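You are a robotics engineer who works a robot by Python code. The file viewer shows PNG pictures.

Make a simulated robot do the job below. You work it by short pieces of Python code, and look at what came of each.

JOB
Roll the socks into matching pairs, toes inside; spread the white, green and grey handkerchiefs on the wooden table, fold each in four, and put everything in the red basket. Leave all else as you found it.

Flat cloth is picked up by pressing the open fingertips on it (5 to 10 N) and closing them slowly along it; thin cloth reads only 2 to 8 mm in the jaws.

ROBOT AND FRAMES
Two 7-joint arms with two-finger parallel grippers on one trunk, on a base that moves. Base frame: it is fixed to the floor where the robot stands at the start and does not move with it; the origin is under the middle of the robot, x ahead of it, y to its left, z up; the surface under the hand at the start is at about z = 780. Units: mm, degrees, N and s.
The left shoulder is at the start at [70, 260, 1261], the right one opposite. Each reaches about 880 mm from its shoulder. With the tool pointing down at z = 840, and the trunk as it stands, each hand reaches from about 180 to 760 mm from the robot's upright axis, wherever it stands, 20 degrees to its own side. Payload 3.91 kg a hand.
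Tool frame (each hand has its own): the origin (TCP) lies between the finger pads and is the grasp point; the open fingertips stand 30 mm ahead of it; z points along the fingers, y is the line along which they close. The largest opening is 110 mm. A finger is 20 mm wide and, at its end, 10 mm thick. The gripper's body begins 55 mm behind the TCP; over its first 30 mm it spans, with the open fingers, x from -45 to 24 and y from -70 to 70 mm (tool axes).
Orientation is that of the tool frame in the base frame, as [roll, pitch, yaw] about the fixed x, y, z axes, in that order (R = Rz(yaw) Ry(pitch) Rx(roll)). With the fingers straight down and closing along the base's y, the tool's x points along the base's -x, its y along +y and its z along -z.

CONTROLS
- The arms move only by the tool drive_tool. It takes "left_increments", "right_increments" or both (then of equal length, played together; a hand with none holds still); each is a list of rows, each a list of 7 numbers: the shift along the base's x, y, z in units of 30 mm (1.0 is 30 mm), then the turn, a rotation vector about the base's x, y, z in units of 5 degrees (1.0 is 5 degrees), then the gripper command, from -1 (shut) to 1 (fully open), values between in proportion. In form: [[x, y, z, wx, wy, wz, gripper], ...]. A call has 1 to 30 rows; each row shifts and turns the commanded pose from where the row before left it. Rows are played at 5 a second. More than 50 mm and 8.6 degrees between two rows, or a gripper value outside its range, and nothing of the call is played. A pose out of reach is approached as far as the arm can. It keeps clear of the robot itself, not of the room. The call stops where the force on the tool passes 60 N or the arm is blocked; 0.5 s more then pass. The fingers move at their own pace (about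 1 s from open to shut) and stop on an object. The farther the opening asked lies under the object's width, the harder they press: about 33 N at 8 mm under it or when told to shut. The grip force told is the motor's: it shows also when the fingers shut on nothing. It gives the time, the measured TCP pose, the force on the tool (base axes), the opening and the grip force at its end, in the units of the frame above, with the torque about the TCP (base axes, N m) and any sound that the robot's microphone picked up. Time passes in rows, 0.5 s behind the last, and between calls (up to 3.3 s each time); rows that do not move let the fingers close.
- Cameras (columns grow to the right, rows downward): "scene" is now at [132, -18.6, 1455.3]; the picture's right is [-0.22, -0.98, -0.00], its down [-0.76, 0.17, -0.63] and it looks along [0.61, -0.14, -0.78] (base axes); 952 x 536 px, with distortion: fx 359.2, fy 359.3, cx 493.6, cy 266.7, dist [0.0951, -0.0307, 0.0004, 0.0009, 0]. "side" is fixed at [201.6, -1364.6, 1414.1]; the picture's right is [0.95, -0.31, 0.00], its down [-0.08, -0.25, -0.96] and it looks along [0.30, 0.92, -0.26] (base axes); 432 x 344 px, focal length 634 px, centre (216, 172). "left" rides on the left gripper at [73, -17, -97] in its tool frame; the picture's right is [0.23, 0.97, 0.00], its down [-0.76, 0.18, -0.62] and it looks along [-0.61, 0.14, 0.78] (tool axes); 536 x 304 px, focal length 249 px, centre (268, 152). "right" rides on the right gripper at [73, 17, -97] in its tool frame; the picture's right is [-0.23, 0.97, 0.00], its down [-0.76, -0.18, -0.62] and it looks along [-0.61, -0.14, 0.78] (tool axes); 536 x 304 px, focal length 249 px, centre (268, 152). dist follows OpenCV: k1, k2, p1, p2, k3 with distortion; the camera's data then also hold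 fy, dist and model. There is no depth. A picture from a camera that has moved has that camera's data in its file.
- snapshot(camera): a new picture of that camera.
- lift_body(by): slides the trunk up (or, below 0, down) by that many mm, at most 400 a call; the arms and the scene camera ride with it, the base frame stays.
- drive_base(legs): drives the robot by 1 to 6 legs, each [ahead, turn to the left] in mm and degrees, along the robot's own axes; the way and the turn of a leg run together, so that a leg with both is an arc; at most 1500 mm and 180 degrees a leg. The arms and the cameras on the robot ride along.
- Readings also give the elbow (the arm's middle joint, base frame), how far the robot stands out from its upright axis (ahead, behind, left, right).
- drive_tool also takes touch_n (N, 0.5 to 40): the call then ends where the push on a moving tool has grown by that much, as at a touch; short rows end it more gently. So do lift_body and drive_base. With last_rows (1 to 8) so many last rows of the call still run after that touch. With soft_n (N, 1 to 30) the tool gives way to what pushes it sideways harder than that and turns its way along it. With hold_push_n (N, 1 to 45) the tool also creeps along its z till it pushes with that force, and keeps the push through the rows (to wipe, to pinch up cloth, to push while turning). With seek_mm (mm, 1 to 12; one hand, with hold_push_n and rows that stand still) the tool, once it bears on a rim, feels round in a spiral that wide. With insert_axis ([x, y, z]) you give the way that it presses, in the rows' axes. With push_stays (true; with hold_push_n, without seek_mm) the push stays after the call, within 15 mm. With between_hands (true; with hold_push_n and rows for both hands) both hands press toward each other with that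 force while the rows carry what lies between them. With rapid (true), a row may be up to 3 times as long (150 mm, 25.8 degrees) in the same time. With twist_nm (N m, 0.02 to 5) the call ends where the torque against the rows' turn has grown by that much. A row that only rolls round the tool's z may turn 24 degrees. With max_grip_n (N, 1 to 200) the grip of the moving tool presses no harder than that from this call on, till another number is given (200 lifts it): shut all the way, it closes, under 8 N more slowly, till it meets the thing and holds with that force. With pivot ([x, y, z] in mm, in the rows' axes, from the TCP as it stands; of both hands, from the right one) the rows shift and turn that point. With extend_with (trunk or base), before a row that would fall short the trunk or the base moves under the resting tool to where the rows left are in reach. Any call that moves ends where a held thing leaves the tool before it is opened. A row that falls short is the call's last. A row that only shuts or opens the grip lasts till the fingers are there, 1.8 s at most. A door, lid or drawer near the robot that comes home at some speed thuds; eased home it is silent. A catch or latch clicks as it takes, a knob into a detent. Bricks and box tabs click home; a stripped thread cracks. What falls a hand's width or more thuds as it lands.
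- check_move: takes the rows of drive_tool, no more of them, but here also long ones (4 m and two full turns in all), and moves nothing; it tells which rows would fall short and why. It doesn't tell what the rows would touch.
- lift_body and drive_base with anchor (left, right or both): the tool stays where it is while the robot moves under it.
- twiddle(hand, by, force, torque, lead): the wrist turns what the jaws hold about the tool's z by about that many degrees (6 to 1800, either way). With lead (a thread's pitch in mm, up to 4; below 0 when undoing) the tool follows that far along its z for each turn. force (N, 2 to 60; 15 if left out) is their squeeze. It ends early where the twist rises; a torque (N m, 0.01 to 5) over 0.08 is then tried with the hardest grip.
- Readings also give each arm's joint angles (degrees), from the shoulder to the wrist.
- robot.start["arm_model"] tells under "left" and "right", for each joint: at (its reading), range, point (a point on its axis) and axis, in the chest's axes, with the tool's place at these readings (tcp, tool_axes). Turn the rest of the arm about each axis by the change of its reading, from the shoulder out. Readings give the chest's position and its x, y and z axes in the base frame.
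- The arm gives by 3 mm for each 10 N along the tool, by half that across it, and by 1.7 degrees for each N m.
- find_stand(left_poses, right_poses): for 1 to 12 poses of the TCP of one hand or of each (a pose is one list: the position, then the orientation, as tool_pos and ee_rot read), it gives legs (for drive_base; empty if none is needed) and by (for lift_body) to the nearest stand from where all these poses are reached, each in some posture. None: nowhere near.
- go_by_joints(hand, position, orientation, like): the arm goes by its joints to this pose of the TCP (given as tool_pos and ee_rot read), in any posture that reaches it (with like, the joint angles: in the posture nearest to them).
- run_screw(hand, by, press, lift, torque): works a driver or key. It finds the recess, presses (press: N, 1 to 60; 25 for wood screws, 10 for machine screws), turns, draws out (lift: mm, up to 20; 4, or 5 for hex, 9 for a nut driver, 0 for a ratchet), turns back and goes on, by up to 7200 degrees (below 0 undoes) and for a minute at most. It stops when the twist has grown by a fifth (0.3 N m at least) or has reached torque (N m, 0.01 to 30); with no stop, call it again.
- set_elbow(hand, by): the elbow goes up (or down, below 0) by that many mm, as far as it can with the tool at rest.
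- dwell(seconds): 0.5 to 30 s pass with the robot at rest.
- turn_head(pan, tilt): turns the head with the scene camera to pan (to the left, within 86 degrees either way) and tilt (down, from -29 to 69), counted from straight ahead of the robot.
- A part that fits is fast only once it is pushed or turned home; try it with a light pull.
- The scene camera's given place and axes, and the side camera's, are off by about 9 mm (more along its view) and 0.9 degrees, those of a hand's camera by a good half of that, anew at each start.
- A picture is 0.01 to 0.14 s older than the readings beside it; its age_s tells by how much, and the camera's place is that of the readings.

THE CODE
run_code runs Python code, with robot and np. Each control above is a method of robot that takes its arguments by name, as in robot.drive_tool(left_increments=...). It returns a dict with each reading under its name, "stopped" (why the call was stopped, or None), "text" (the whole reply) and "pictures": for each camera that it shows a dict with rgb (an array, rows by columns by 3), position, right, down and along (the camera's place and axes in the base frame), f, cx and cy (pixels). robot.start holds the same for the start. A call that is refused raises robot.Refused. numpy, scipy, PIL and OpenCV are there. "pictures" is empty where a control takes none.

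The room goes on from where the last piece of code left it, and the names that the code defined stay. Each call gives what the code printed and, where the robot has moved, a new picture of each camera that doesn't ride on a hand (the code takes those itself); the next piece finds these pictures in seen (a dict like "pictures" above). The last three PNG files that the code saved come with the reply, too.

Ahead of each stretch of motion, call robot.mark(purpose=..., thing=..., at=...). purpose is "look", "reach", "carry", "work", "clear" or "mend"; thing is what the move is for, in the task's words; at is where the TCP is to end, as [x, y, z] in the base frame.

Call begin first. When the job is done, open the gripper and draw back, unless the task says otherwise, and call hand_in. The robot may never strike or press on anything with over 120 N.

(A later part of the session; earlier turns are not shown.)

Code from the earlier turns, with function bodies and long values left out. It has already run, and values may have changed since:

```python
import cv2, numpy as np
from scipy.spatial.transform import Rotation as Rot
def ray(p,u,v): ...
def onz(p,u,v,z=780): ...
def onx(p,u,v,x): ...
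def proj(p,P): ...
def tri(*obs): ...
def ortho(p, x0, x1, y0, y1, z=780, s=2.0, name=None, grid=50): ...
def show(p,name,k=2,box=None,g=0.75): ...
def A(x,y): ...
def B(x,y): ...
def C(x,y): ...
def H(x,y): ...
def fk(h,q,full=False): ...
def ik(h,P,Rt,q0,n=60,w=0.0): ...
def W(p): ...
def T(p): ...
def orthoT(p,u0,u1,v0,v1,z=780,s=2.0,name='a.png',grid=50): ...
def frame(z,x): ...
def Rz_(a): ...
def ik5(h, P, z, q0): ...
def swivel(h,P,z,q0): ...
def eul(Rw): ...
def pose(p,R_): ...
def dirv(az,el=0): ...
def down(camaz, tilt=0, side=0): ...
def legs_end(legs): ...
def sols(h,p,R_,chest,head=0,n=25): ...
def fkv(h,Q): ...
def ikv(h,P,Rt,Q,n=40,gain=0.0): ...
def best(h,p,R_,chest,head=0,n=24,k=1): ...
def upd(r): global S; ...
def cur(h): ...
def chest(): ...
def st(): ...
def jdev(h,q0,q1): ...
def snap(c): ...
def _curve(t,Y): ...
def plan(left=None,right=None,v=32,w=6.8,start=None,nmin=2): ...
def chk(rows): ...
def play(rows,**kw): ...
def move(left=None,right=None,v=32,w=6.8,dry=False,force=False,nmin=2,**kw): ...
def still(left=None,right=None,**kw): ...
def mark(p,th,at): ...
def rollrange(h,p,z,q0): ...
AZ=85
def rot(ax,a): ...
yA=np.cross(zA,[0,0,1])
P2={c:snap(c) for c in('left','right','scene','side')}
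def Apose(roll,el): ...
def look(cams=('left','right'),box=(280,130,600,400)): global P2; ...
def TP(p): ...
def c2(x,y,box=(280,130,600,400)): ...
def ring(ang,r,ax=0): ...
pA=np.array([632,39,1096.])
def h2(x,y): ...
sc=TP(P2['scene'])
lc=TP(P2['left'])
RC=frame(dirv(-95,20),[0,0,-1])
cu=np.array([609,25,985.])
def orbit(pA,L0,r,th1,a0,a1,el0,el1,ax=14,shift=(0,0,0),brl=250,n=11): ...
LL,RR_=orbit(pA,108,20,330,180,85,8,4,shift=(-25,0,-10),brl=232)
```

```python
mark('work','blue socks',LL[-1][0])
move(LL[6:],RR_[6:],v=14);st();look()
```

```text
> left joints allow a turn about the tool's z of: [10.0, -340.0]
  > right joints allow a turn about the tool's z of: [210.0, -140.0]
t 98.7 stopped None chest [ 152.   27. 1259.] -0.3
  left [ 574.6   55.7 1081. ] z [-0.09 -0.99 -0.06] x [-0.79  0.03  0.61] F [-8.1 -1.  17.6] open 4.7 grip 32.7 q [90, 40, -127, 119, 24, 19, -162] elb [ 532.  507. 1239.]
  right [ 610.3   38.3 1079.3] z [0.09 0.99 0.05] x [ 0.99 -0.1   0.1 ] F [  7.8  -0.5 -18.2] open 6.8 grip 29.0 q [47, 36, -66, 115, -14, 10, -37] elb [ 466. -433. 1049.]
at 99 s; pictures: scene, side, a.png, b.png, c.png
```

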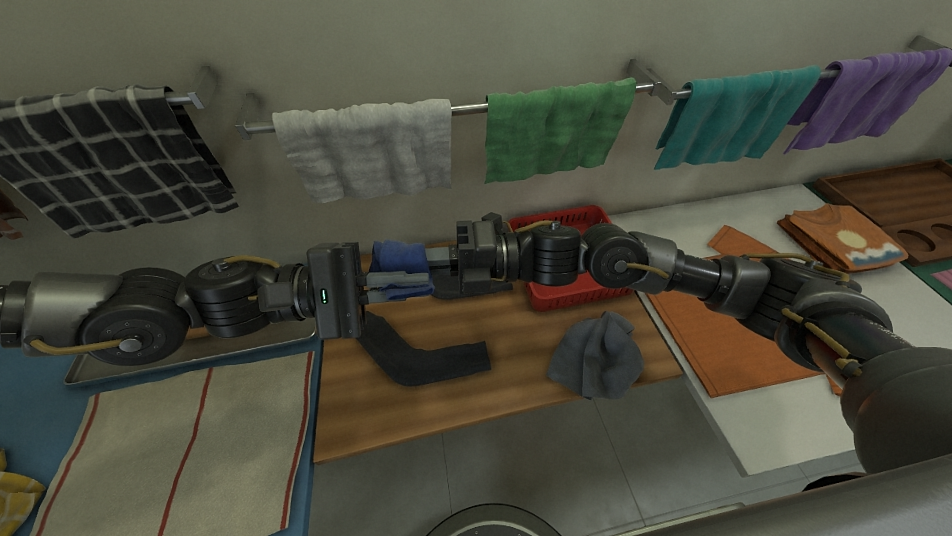

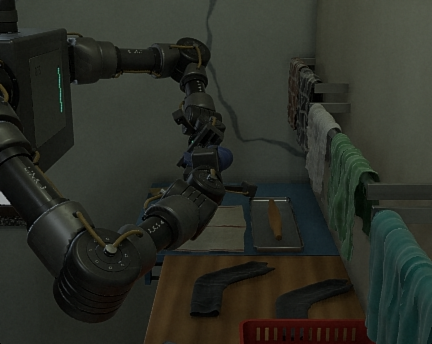

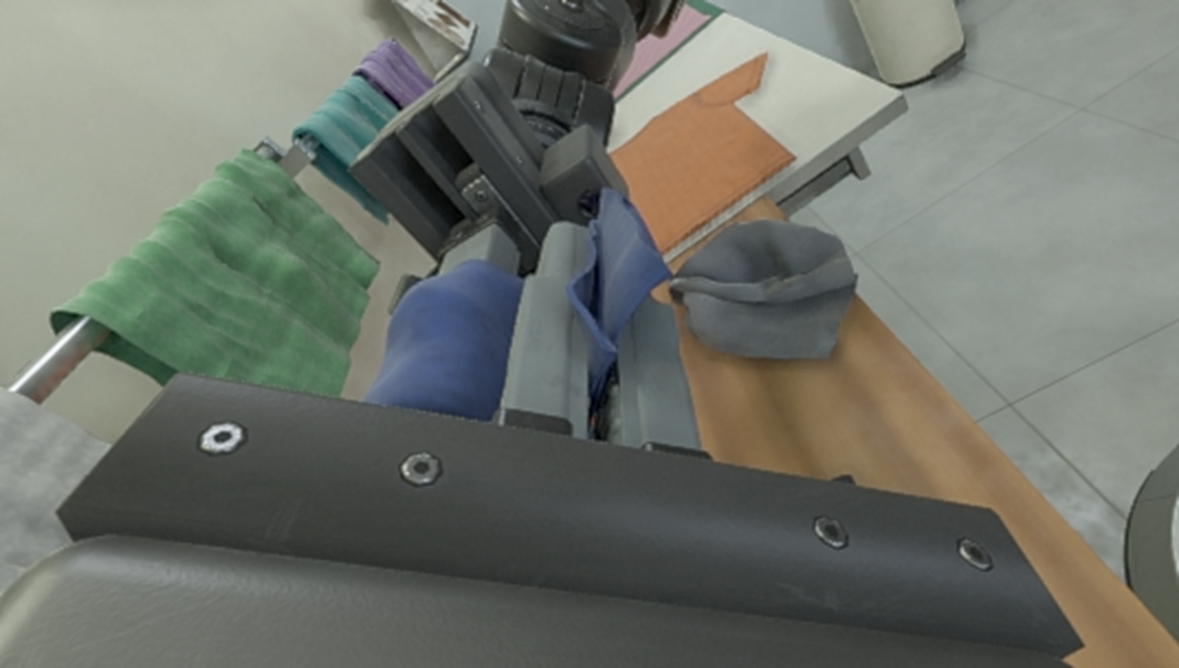

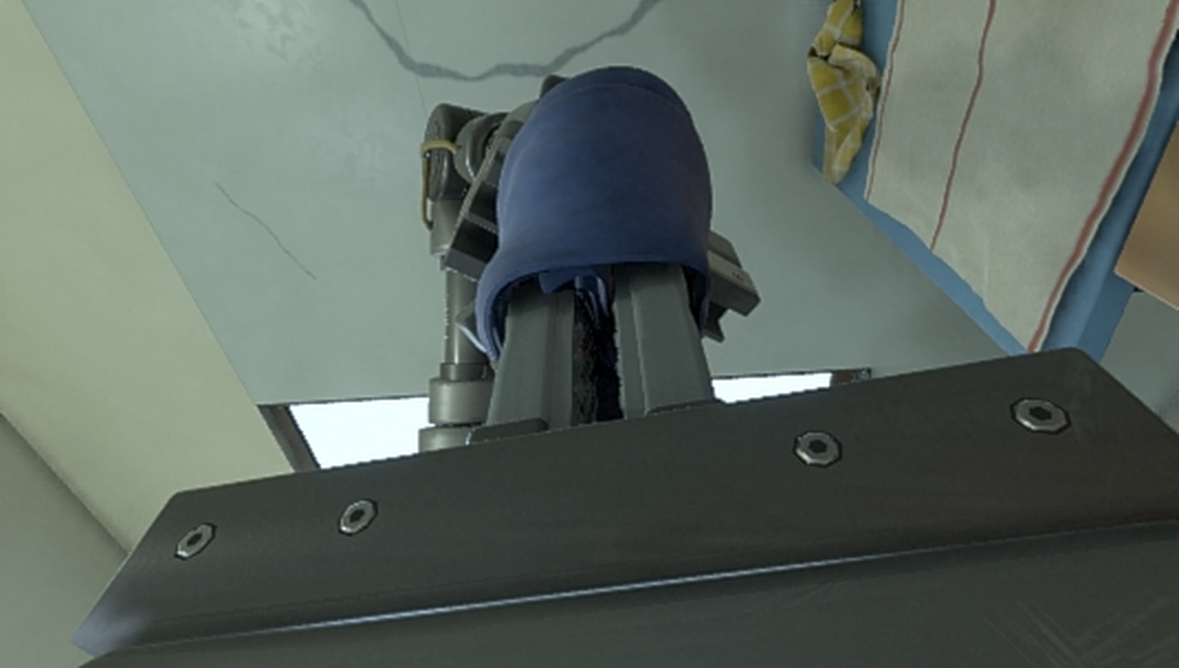

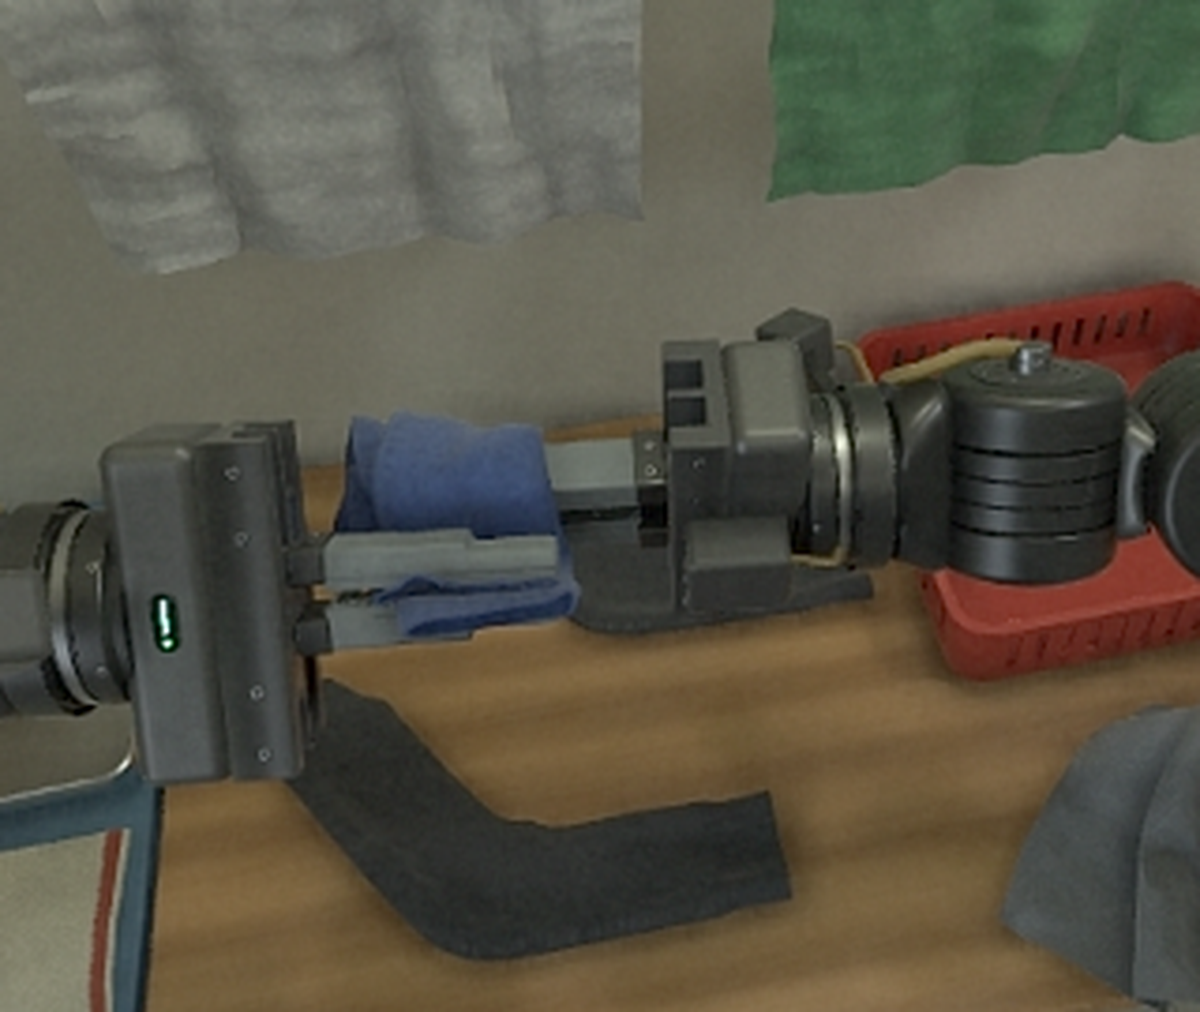

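```python
pA=np.array([607,39,1086.]);pLc=LL[-1][0];RLc=LL[-1][1]
def rel(h,dp=(0,0,0),dR=np.eye(3),g=None):
    p,r=cur(h);return (p+np.array(dp),dR@r,g)
mark('work','blue socks',pA)
zE=dirv(AZ,4)
move(None,[rel('right',dR=rot(zE,-35))],w=6);st()
mark('clear','blue socks',pLc+zE*85)
still([14,22],None)
move([(pLc+zE*40+[-4,0,-4],RLc,22),(pLc+zE*90+[0,0,12],RLc,40)],None,v=18);st();look()
```

```text
> right joints allow a turn about the tool's z of: [250.0, -100.0]
t 100.5 stopped None chest [ 152.   26. 1259.] -0.3
  left [ 573.4   56.3 1076.3] z [-0.1  -0.99 -0.07] x [-0.79  0.04  0.61] F [-9.6 -0.4  6.1] open 4.3 grip 32.9 q [89, 40, -128, 118, 24, 19, -162] elb [ 532.  507. 1237.]
  right [ 611.3   37.7 1085.1] z [0.09 0.99 0.06] x [ 0.75 -0.11  0.65] F [ 9.4 -1.1 -6.7] open 6.8 grip 27.8 q [49, 36, -68, 115, -12, 10, -71] elb [ 470. -435. 1056.]
  > left joints allow a turn about the tool's z of: [10.0, -340.0]
  > left joints allow a turn about the tool's z of: [10.0, -330.0]
t 103.2 stopped None chest [ 152.   26. 1259.] -0.3
  left [ 591.6  146.1 1093.8] z [-0.08 -0.99 -0.07] x [-0.78  0.02  0.62] F [ 0.5 -0.4  0.4] open 40.0 grip 0.0 q [92, 53, -126, 117, 18, 32, -160] elb [ 472.  574. 1250.]
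  right [ 606.9   38.7 1086.4] z [0.08 0.99 0.07] x [ 0.76 -0.11  0.65] F [-0.3 -1.5 -1.1] open 6.8 grip 28.9 q [49, 36, -68, 116, -12, 10, -71] elb [ 470. -435. 1056.]
at 103 s; pictures: scene, side, a.png, b.png, c.png
```

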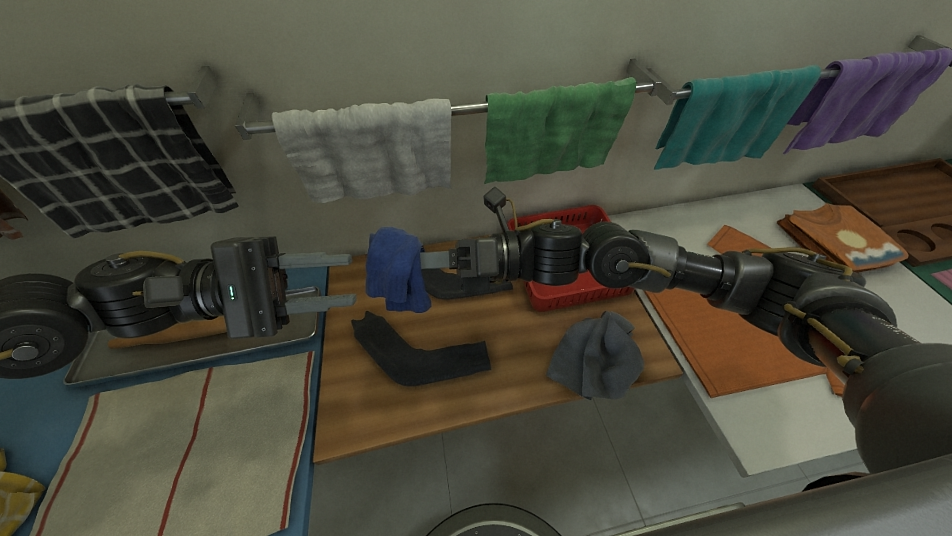

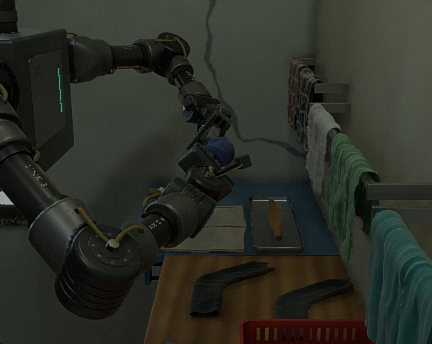

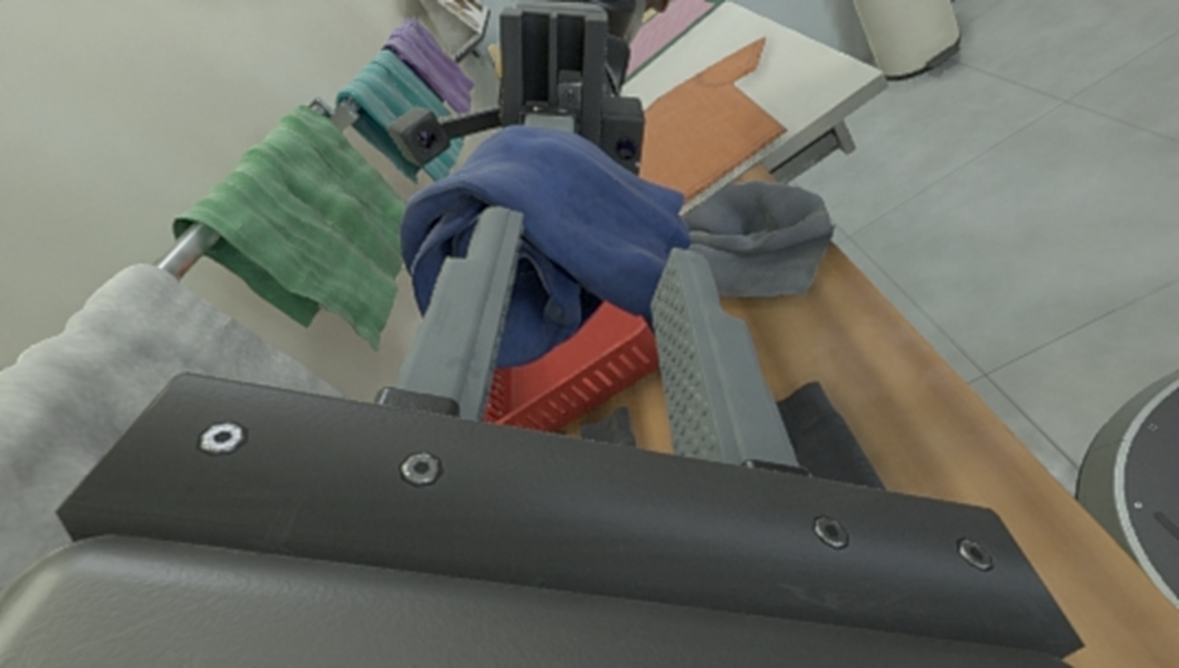

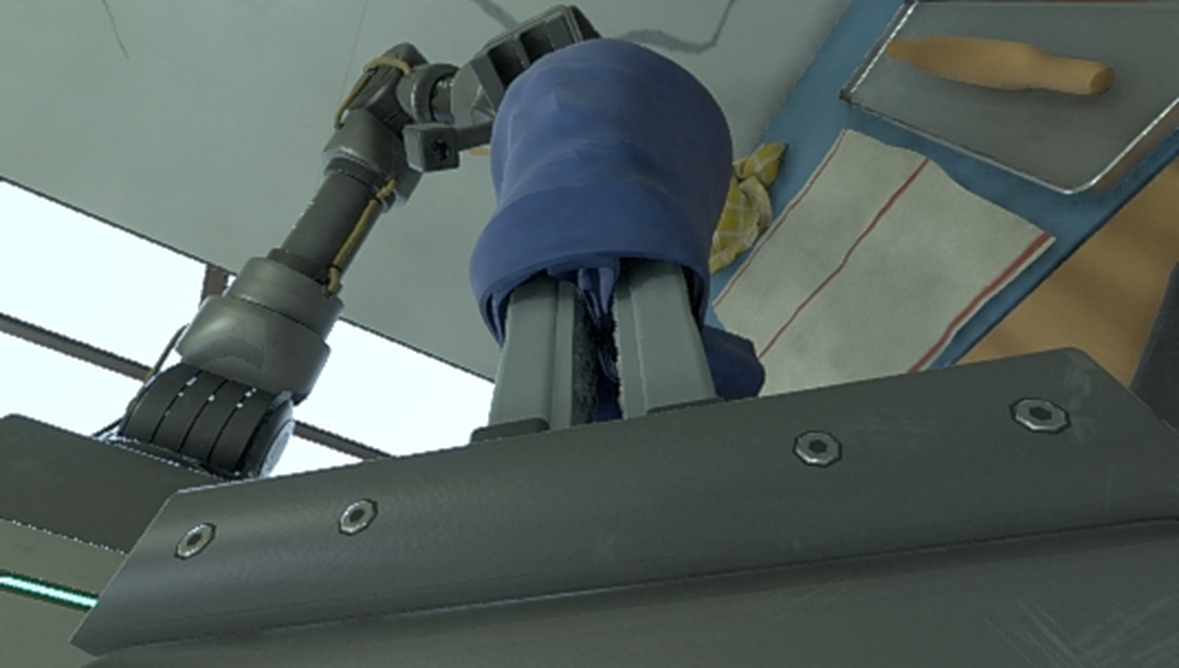

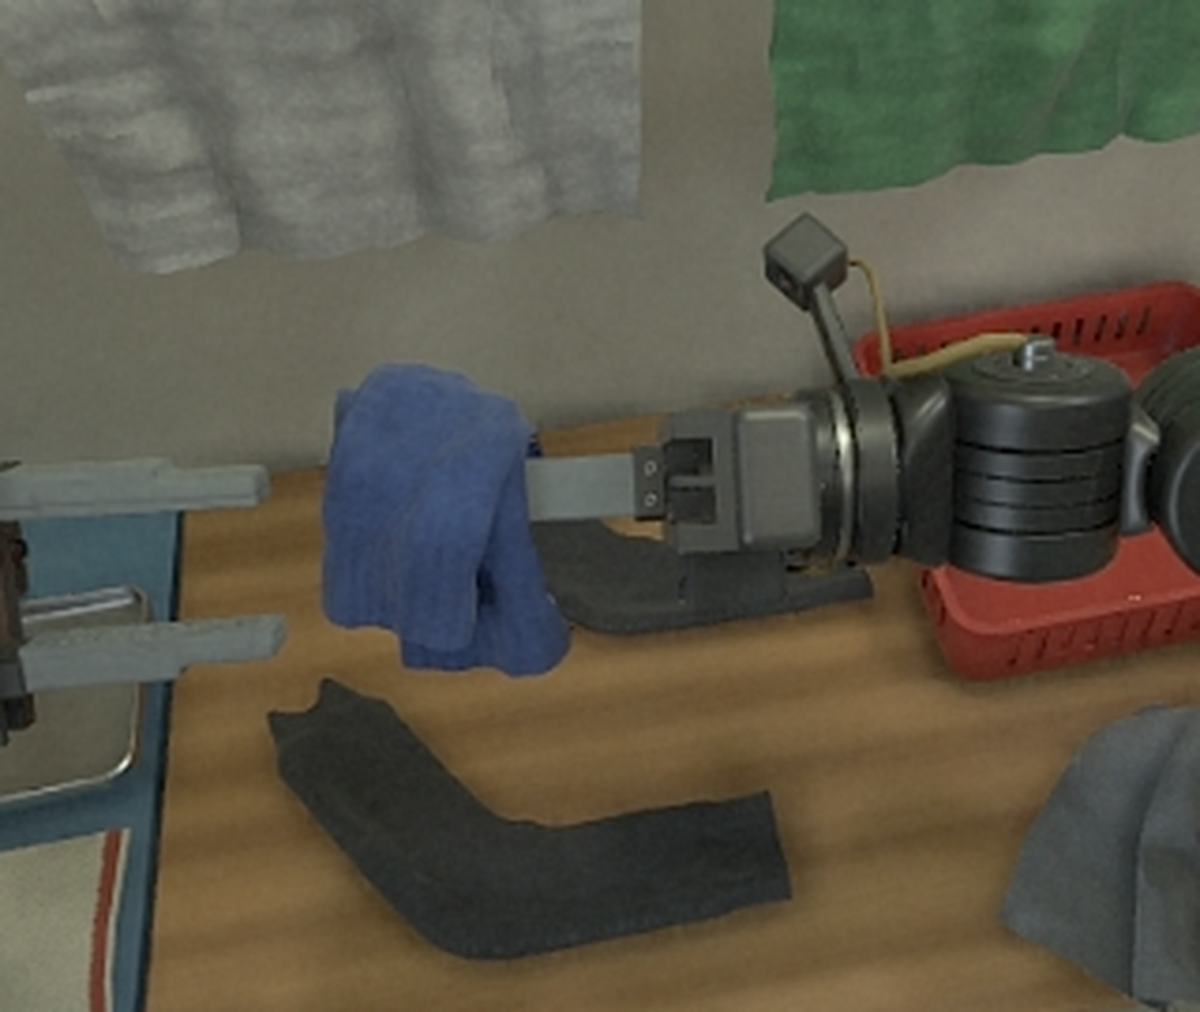

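```python
RG=frame(dirv(-95,-68),dirv(-95,22))
ctr=pA+zE*46
tg=ctr-RG[:,2]*10
pL,rL=cur('left')
Rm=Rot.from_rotvec(.55*Rot.from_matrix(RG@rL.T).as_rotvec()).as_matrix()@rL
mark('reach','blue socks',tg)
move([(pL+[4,5,40],Rm,90),(tg-RG[:,2]*55+[-10,0,0],RG,106),(tg+[-8,0,0],RG,106)],None,v=20);st();look()
```

```text
> left joints allow a turn about the tool's z of: [90.0, -260.0]
t 106.8 stopped None chest [ 152.   27. 1260.] -0.3
  left [ 602.8   88.3 1098. ] z [-0.03 -0.37 -0.93] x [-0.08 -0.93  0.37] F [-0.3 -0.3  0.2] open 105.7 grip 0.0 q [123, 21, -122, 118, -36, 17, -83] elb [ 536.  394. 1445.]
  right [ 606.9   39.  1086.3] z [0.08 0.99 0.07] x [ 0.76 -0.11  0.65] F [ 0.1 -1.8 -1. ] open 6.8 grip 28.9 q [49, 36, -69, 116, -12, 10, -71] elb [ 470. -434. 1056.]
at 107 s; pictures: scene, side, a.png, b.png, c.png
```

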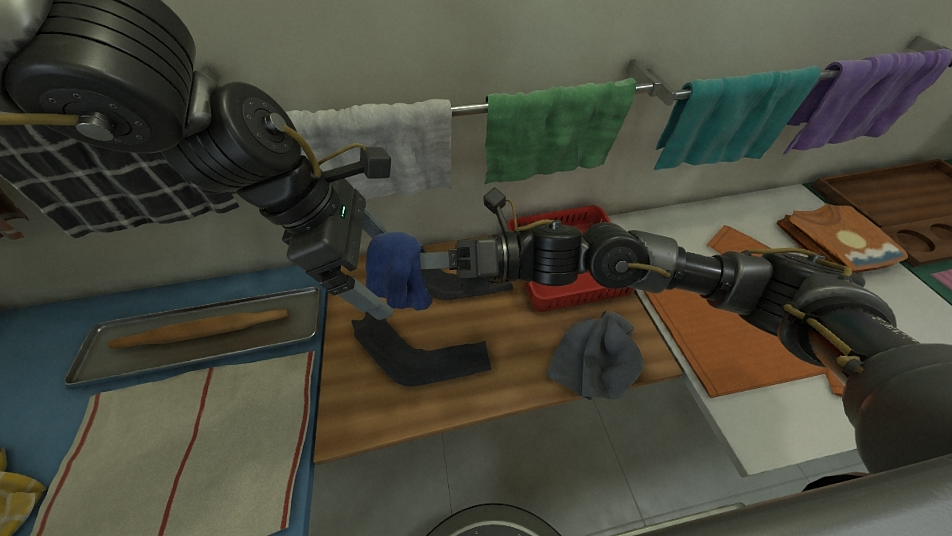

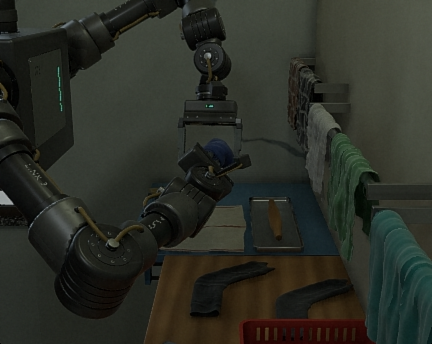

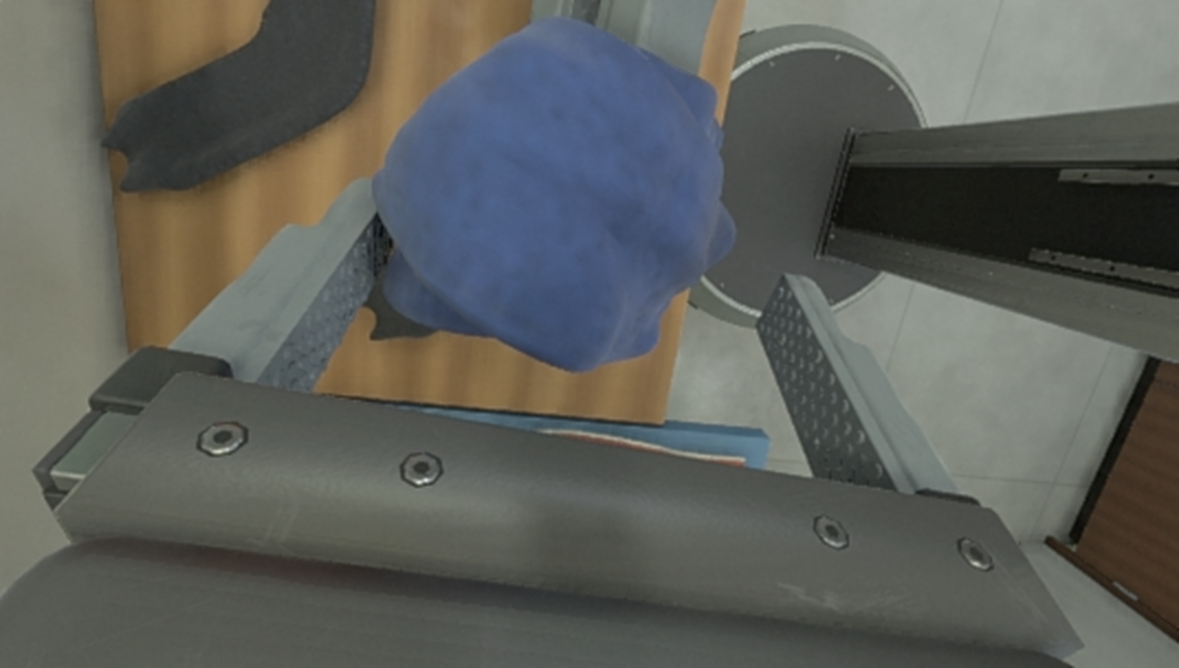

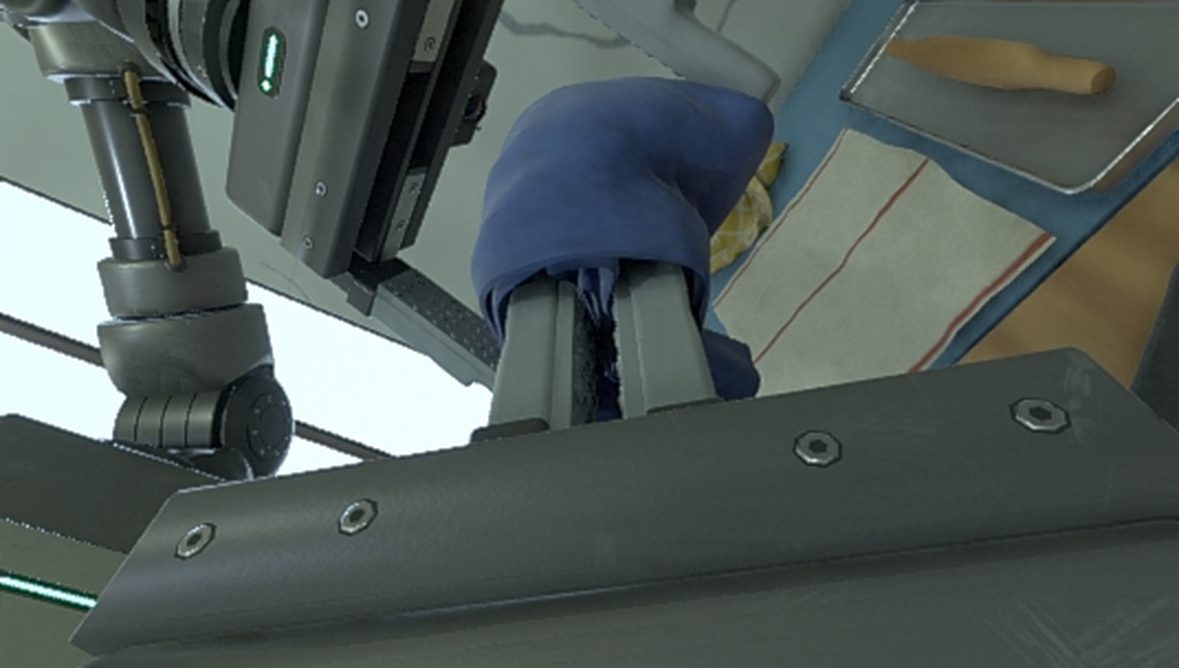

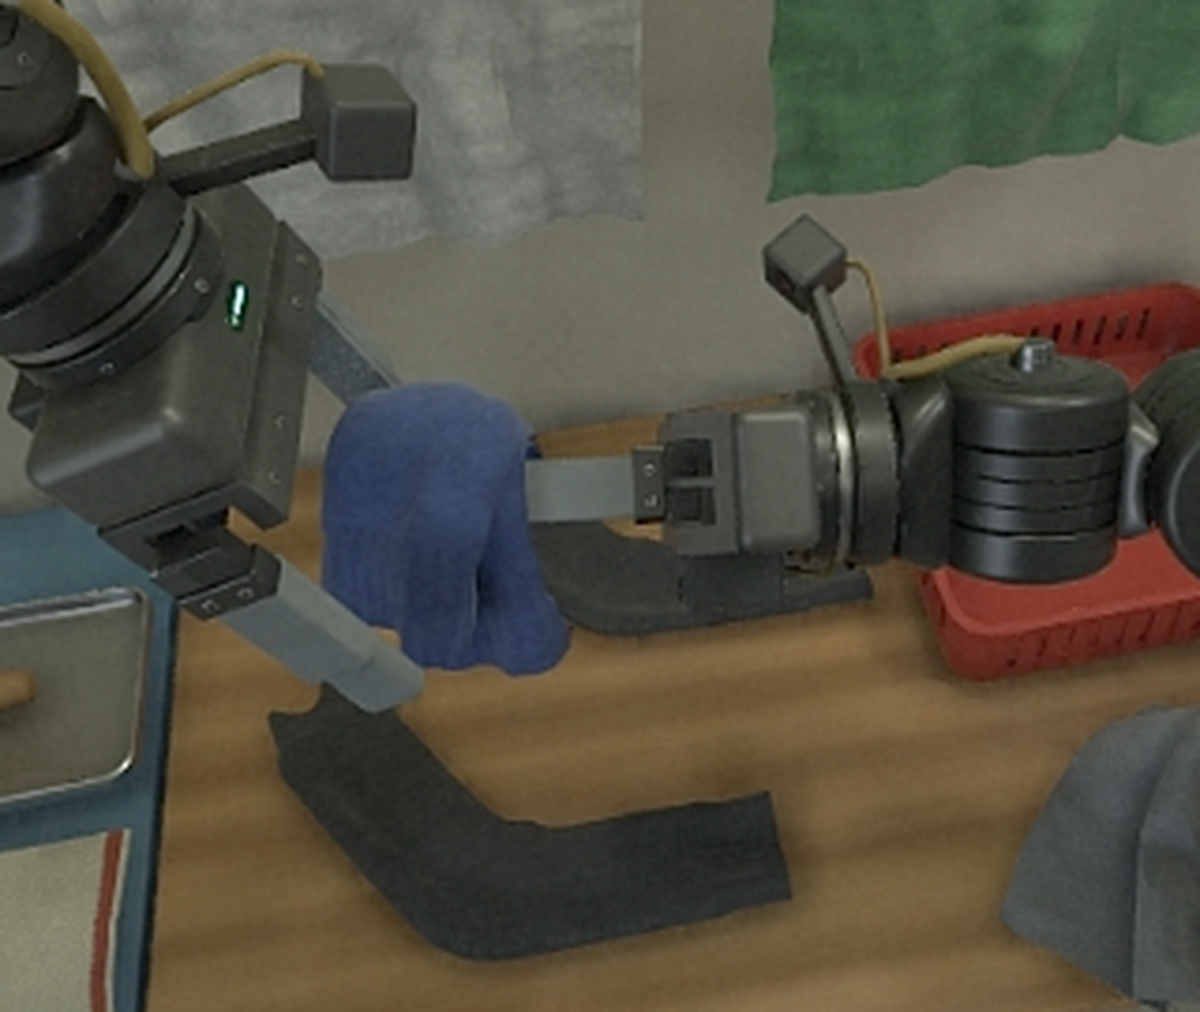

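```python
mark('work','blue socks',tg)
t2=tg+[3,-2,-2]
move([(t2,RG,84),(t2,RG,60)],None,v=10)
still([40,0,0],None,max_grip_n=8);st();look()
```

```text
> left joints allow a turn about the tool's z of: [90.0, -260.0]
  > left joints allow a turn about the tool's z of: [90.0, -260.0]
t 110.0 stopped None chest [ 152.   26. 1260.] -0.3
  left [ 613.6   86.7 1096.3] z [-0.04 -0.38 -0.92] x [-0.08 -0.92  0.38] F [-3.5  0.5  0.3] open 35.6 grip 5.2 q [123, 20, -123, 116, -35, 19, -85] elb [ 538.  391. 1445.]
  right [ 608.    38.5 1086.3] z [0.09 0.99 0.07] x [ 0.75 -0.11  0.65] F [ 3.2 -2.1 -1.2] open 6.8 grip 28.7 q [49, 36, -68, 116, -12, 10, -71] elb [ 470. -434. 1056.]
at 110 s; pictures: scene, side, a.png, b.png, c.png
```

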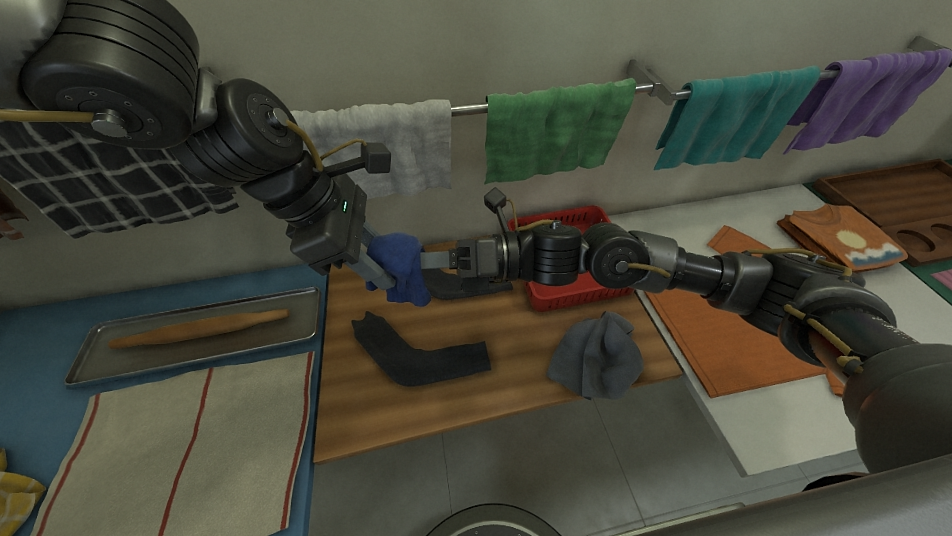

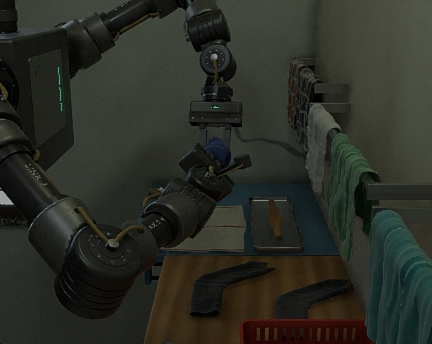

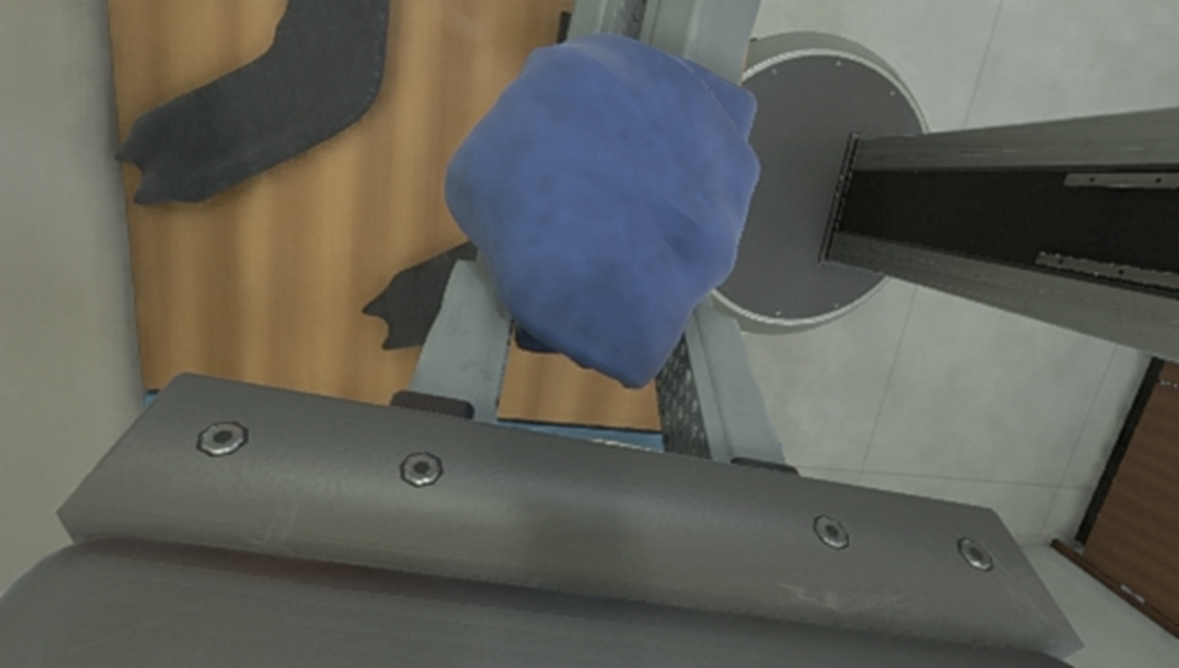

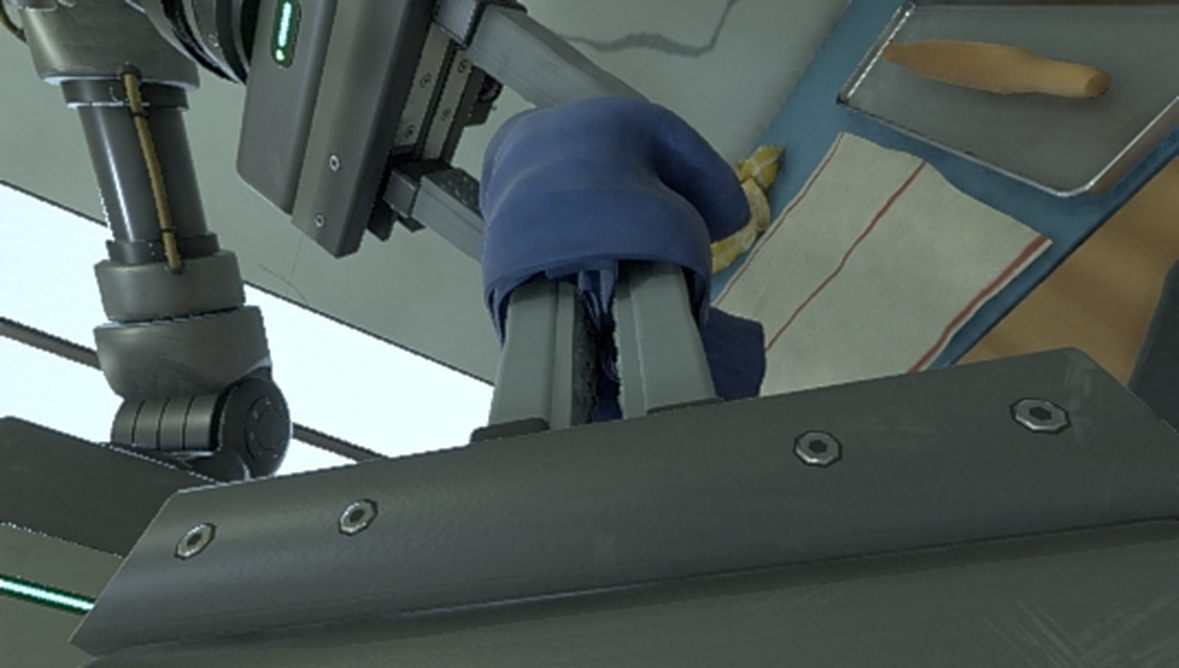

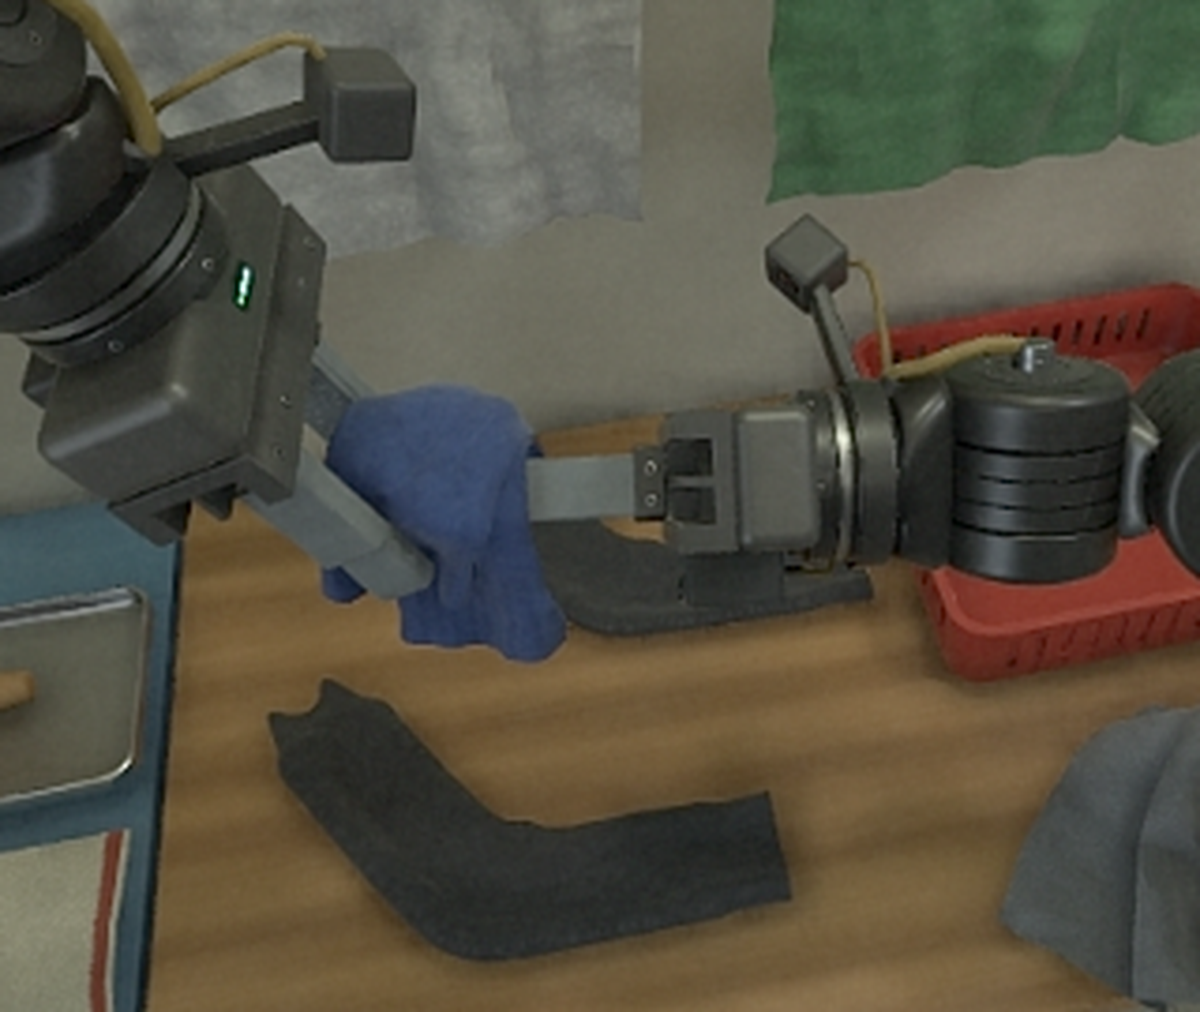

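```python
mark('clear','blue socks',pA-zE*70)
still(None,[12.5]);st()
move(None,[rel('right',-zE*22)],v=5);st();look()
```

```text
> right joints allow a turn about the tool's z of: [250.0, -100.0]
t 111.1 stopped None chest [ 152.   27. 1260.] -0.3
  left [ 613.9   87.4 1096.1] z [-0.04 -0.37 -0.93] x [-0.08 -0.92  0.38] F [-1.7  2.3  0.2] open 34.1 grip 6.0 q [123, 20, -123, 116, -35, 19, -85] elb [ 539.  391. 1445.]
  right [ 607.2   38.1 1086.7] z [0.09 0.99 0.07] x [ 0.75 -0.11  0.65] F [ 1.2 -3.7  0.2] open 11.8 grip 0.0 q [49, 36, -68, 116, -12, 10, -71] elb [ 469. -436. 1057.]
STOPPED stopped in row 5 (left hand): the held thing left the tool; the commanded pose is now the measured one
  > right joints allow a turn about the tool's z of: [250.0, -100.0]
  > stopped in row 5 (left hand): the held thing left the tool; the commanded pose is now the measured one
t 112.6 stopped stopped in row 5 (left hand): the held thing left the tool; the commanded pose is now the measured one chest [ 152.   27. 1260.] -0.3
  left [ 614.6   86.6 1096.6] z [-0.04 -0.38 -0.93] x [-0.08 -0.92  0.38] F [-0.3 -0.2  0.1] open 18.9 grip 0.7 q [123, 20, -123, 116, -35, 19, -85] elb [ 538.  389. 1445.]
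  right [ 604.9   18.9 1084.6] z [0.08 0.99 0.07] x [ 0.76 -0.1   0.65] F [ 0.3 -1.6 -0.7] open 12.7 grip 0.0 q [48, 39, -68, 116, -12, 12, -71] elb [ 460. -451. 1061.]
at 113 s; pictures: scene, side, a.png, b.png, c.png
```

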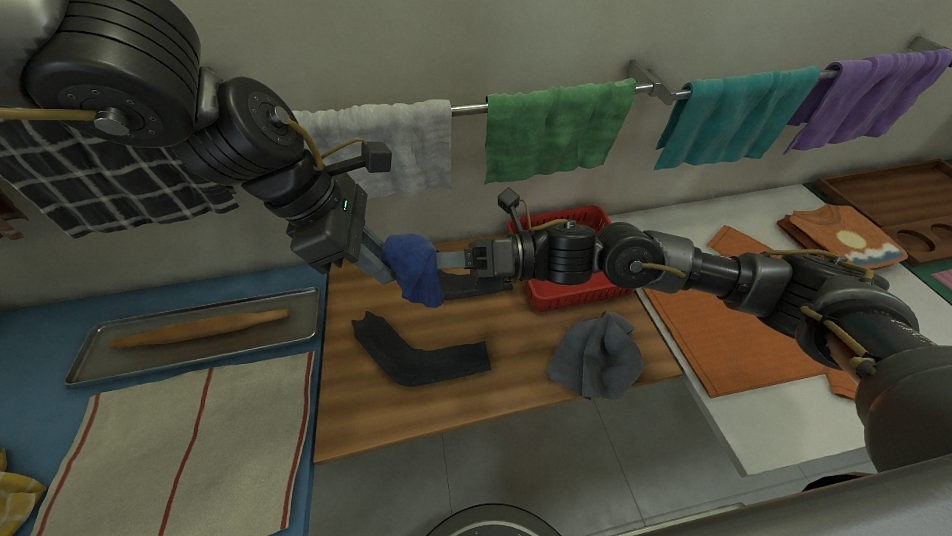

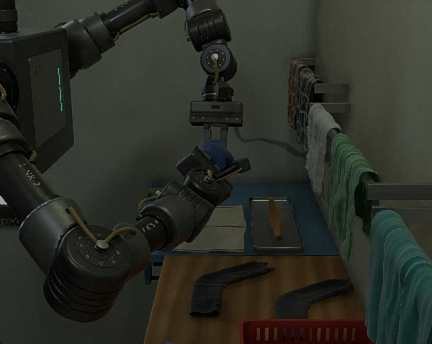

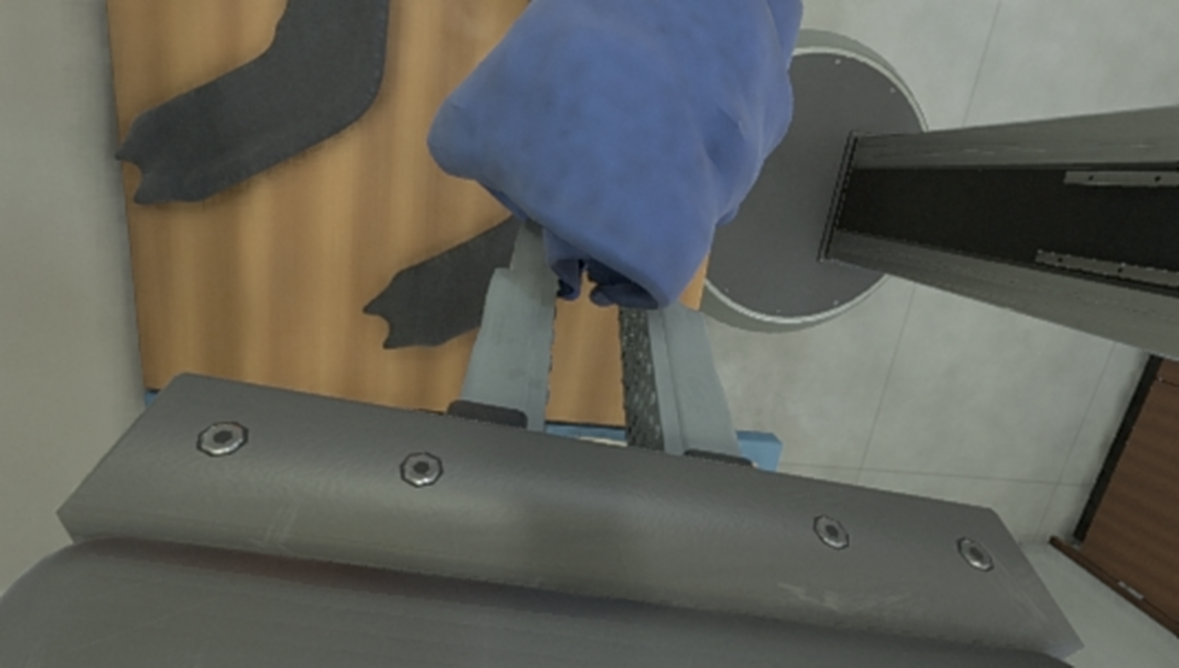

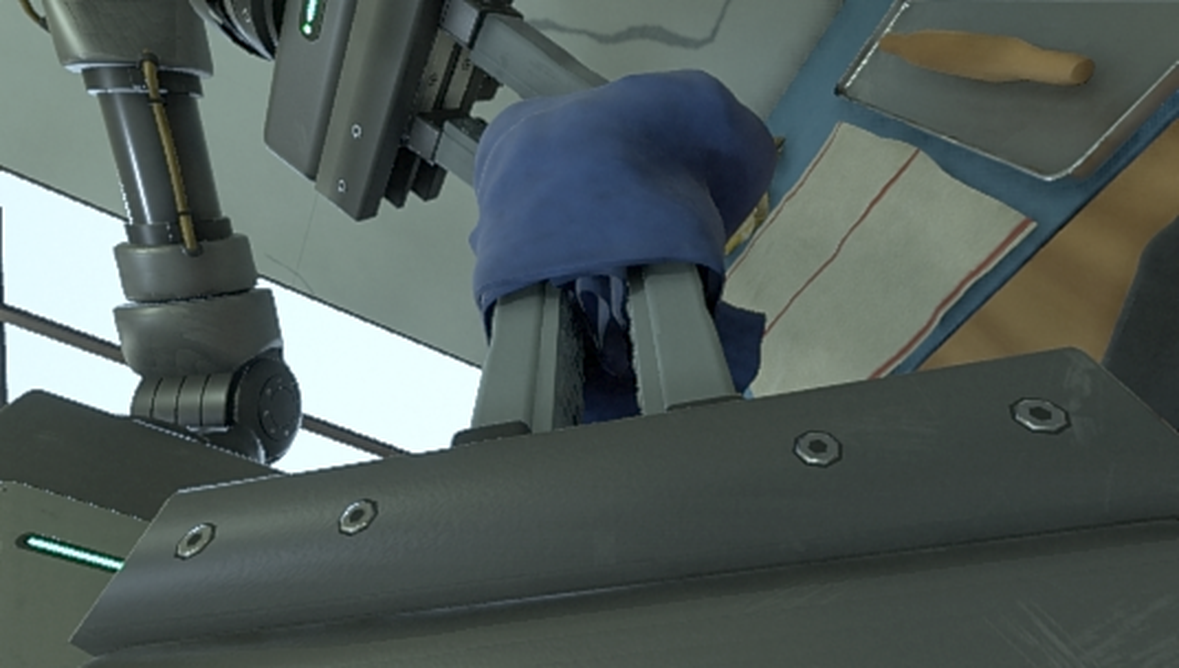

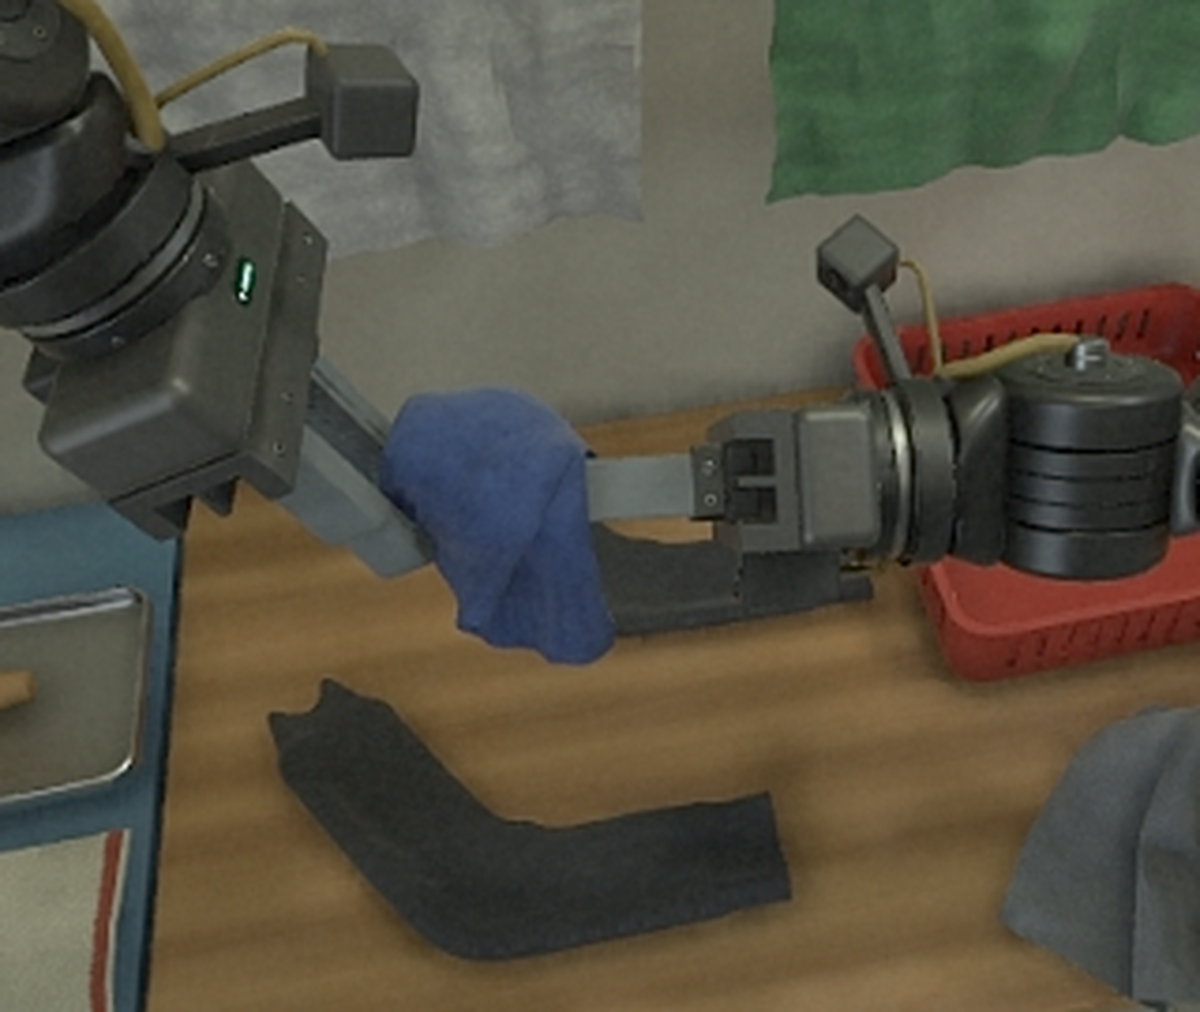

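```python
pA,_=cur('right')
RG=frame(dirv(-95,-83),dirv(-95,7))
tg=pA+zE*43.5+[2,0,2]
mark('mend','blue socks',tg)
still([60,96],None,max_grip_n=200)
move([(tg,RG,96)],None,v=10,w=5);st();look()
```

```text
> left joints allow a turn about the tool's z of: [90.0, -260.0]
  > left joints allow a turn about the tool's z of: [100.0, -260.0]
t 115.1 stopped None chest [ 152.   26. 1260.] -0.3
  left [ 611.2   61.6 1090.4] z [-0.01 -0.12 -0.99] x [-0.09 -0.99  0.12] F [-0.3 -0.1  0.1] open 96.4 grip 0.1 q [126, 6, -123, 111, -43, 23, -79] elb [ 539.  297. 1470.]
  right [ 604.9   18.3 1084.6] z [0.08 0.99 0.07] x [ 0.76 -0.1   0.65] F [-0.4 -1.4 -1. ] open 13.0 grip 0.1 q [48, 39, -68, 116, -12, 12, -71] elb [ 460. -451. 1061.]
at 115 s; pictures: scene, side, a.png, b.png, c.png
```

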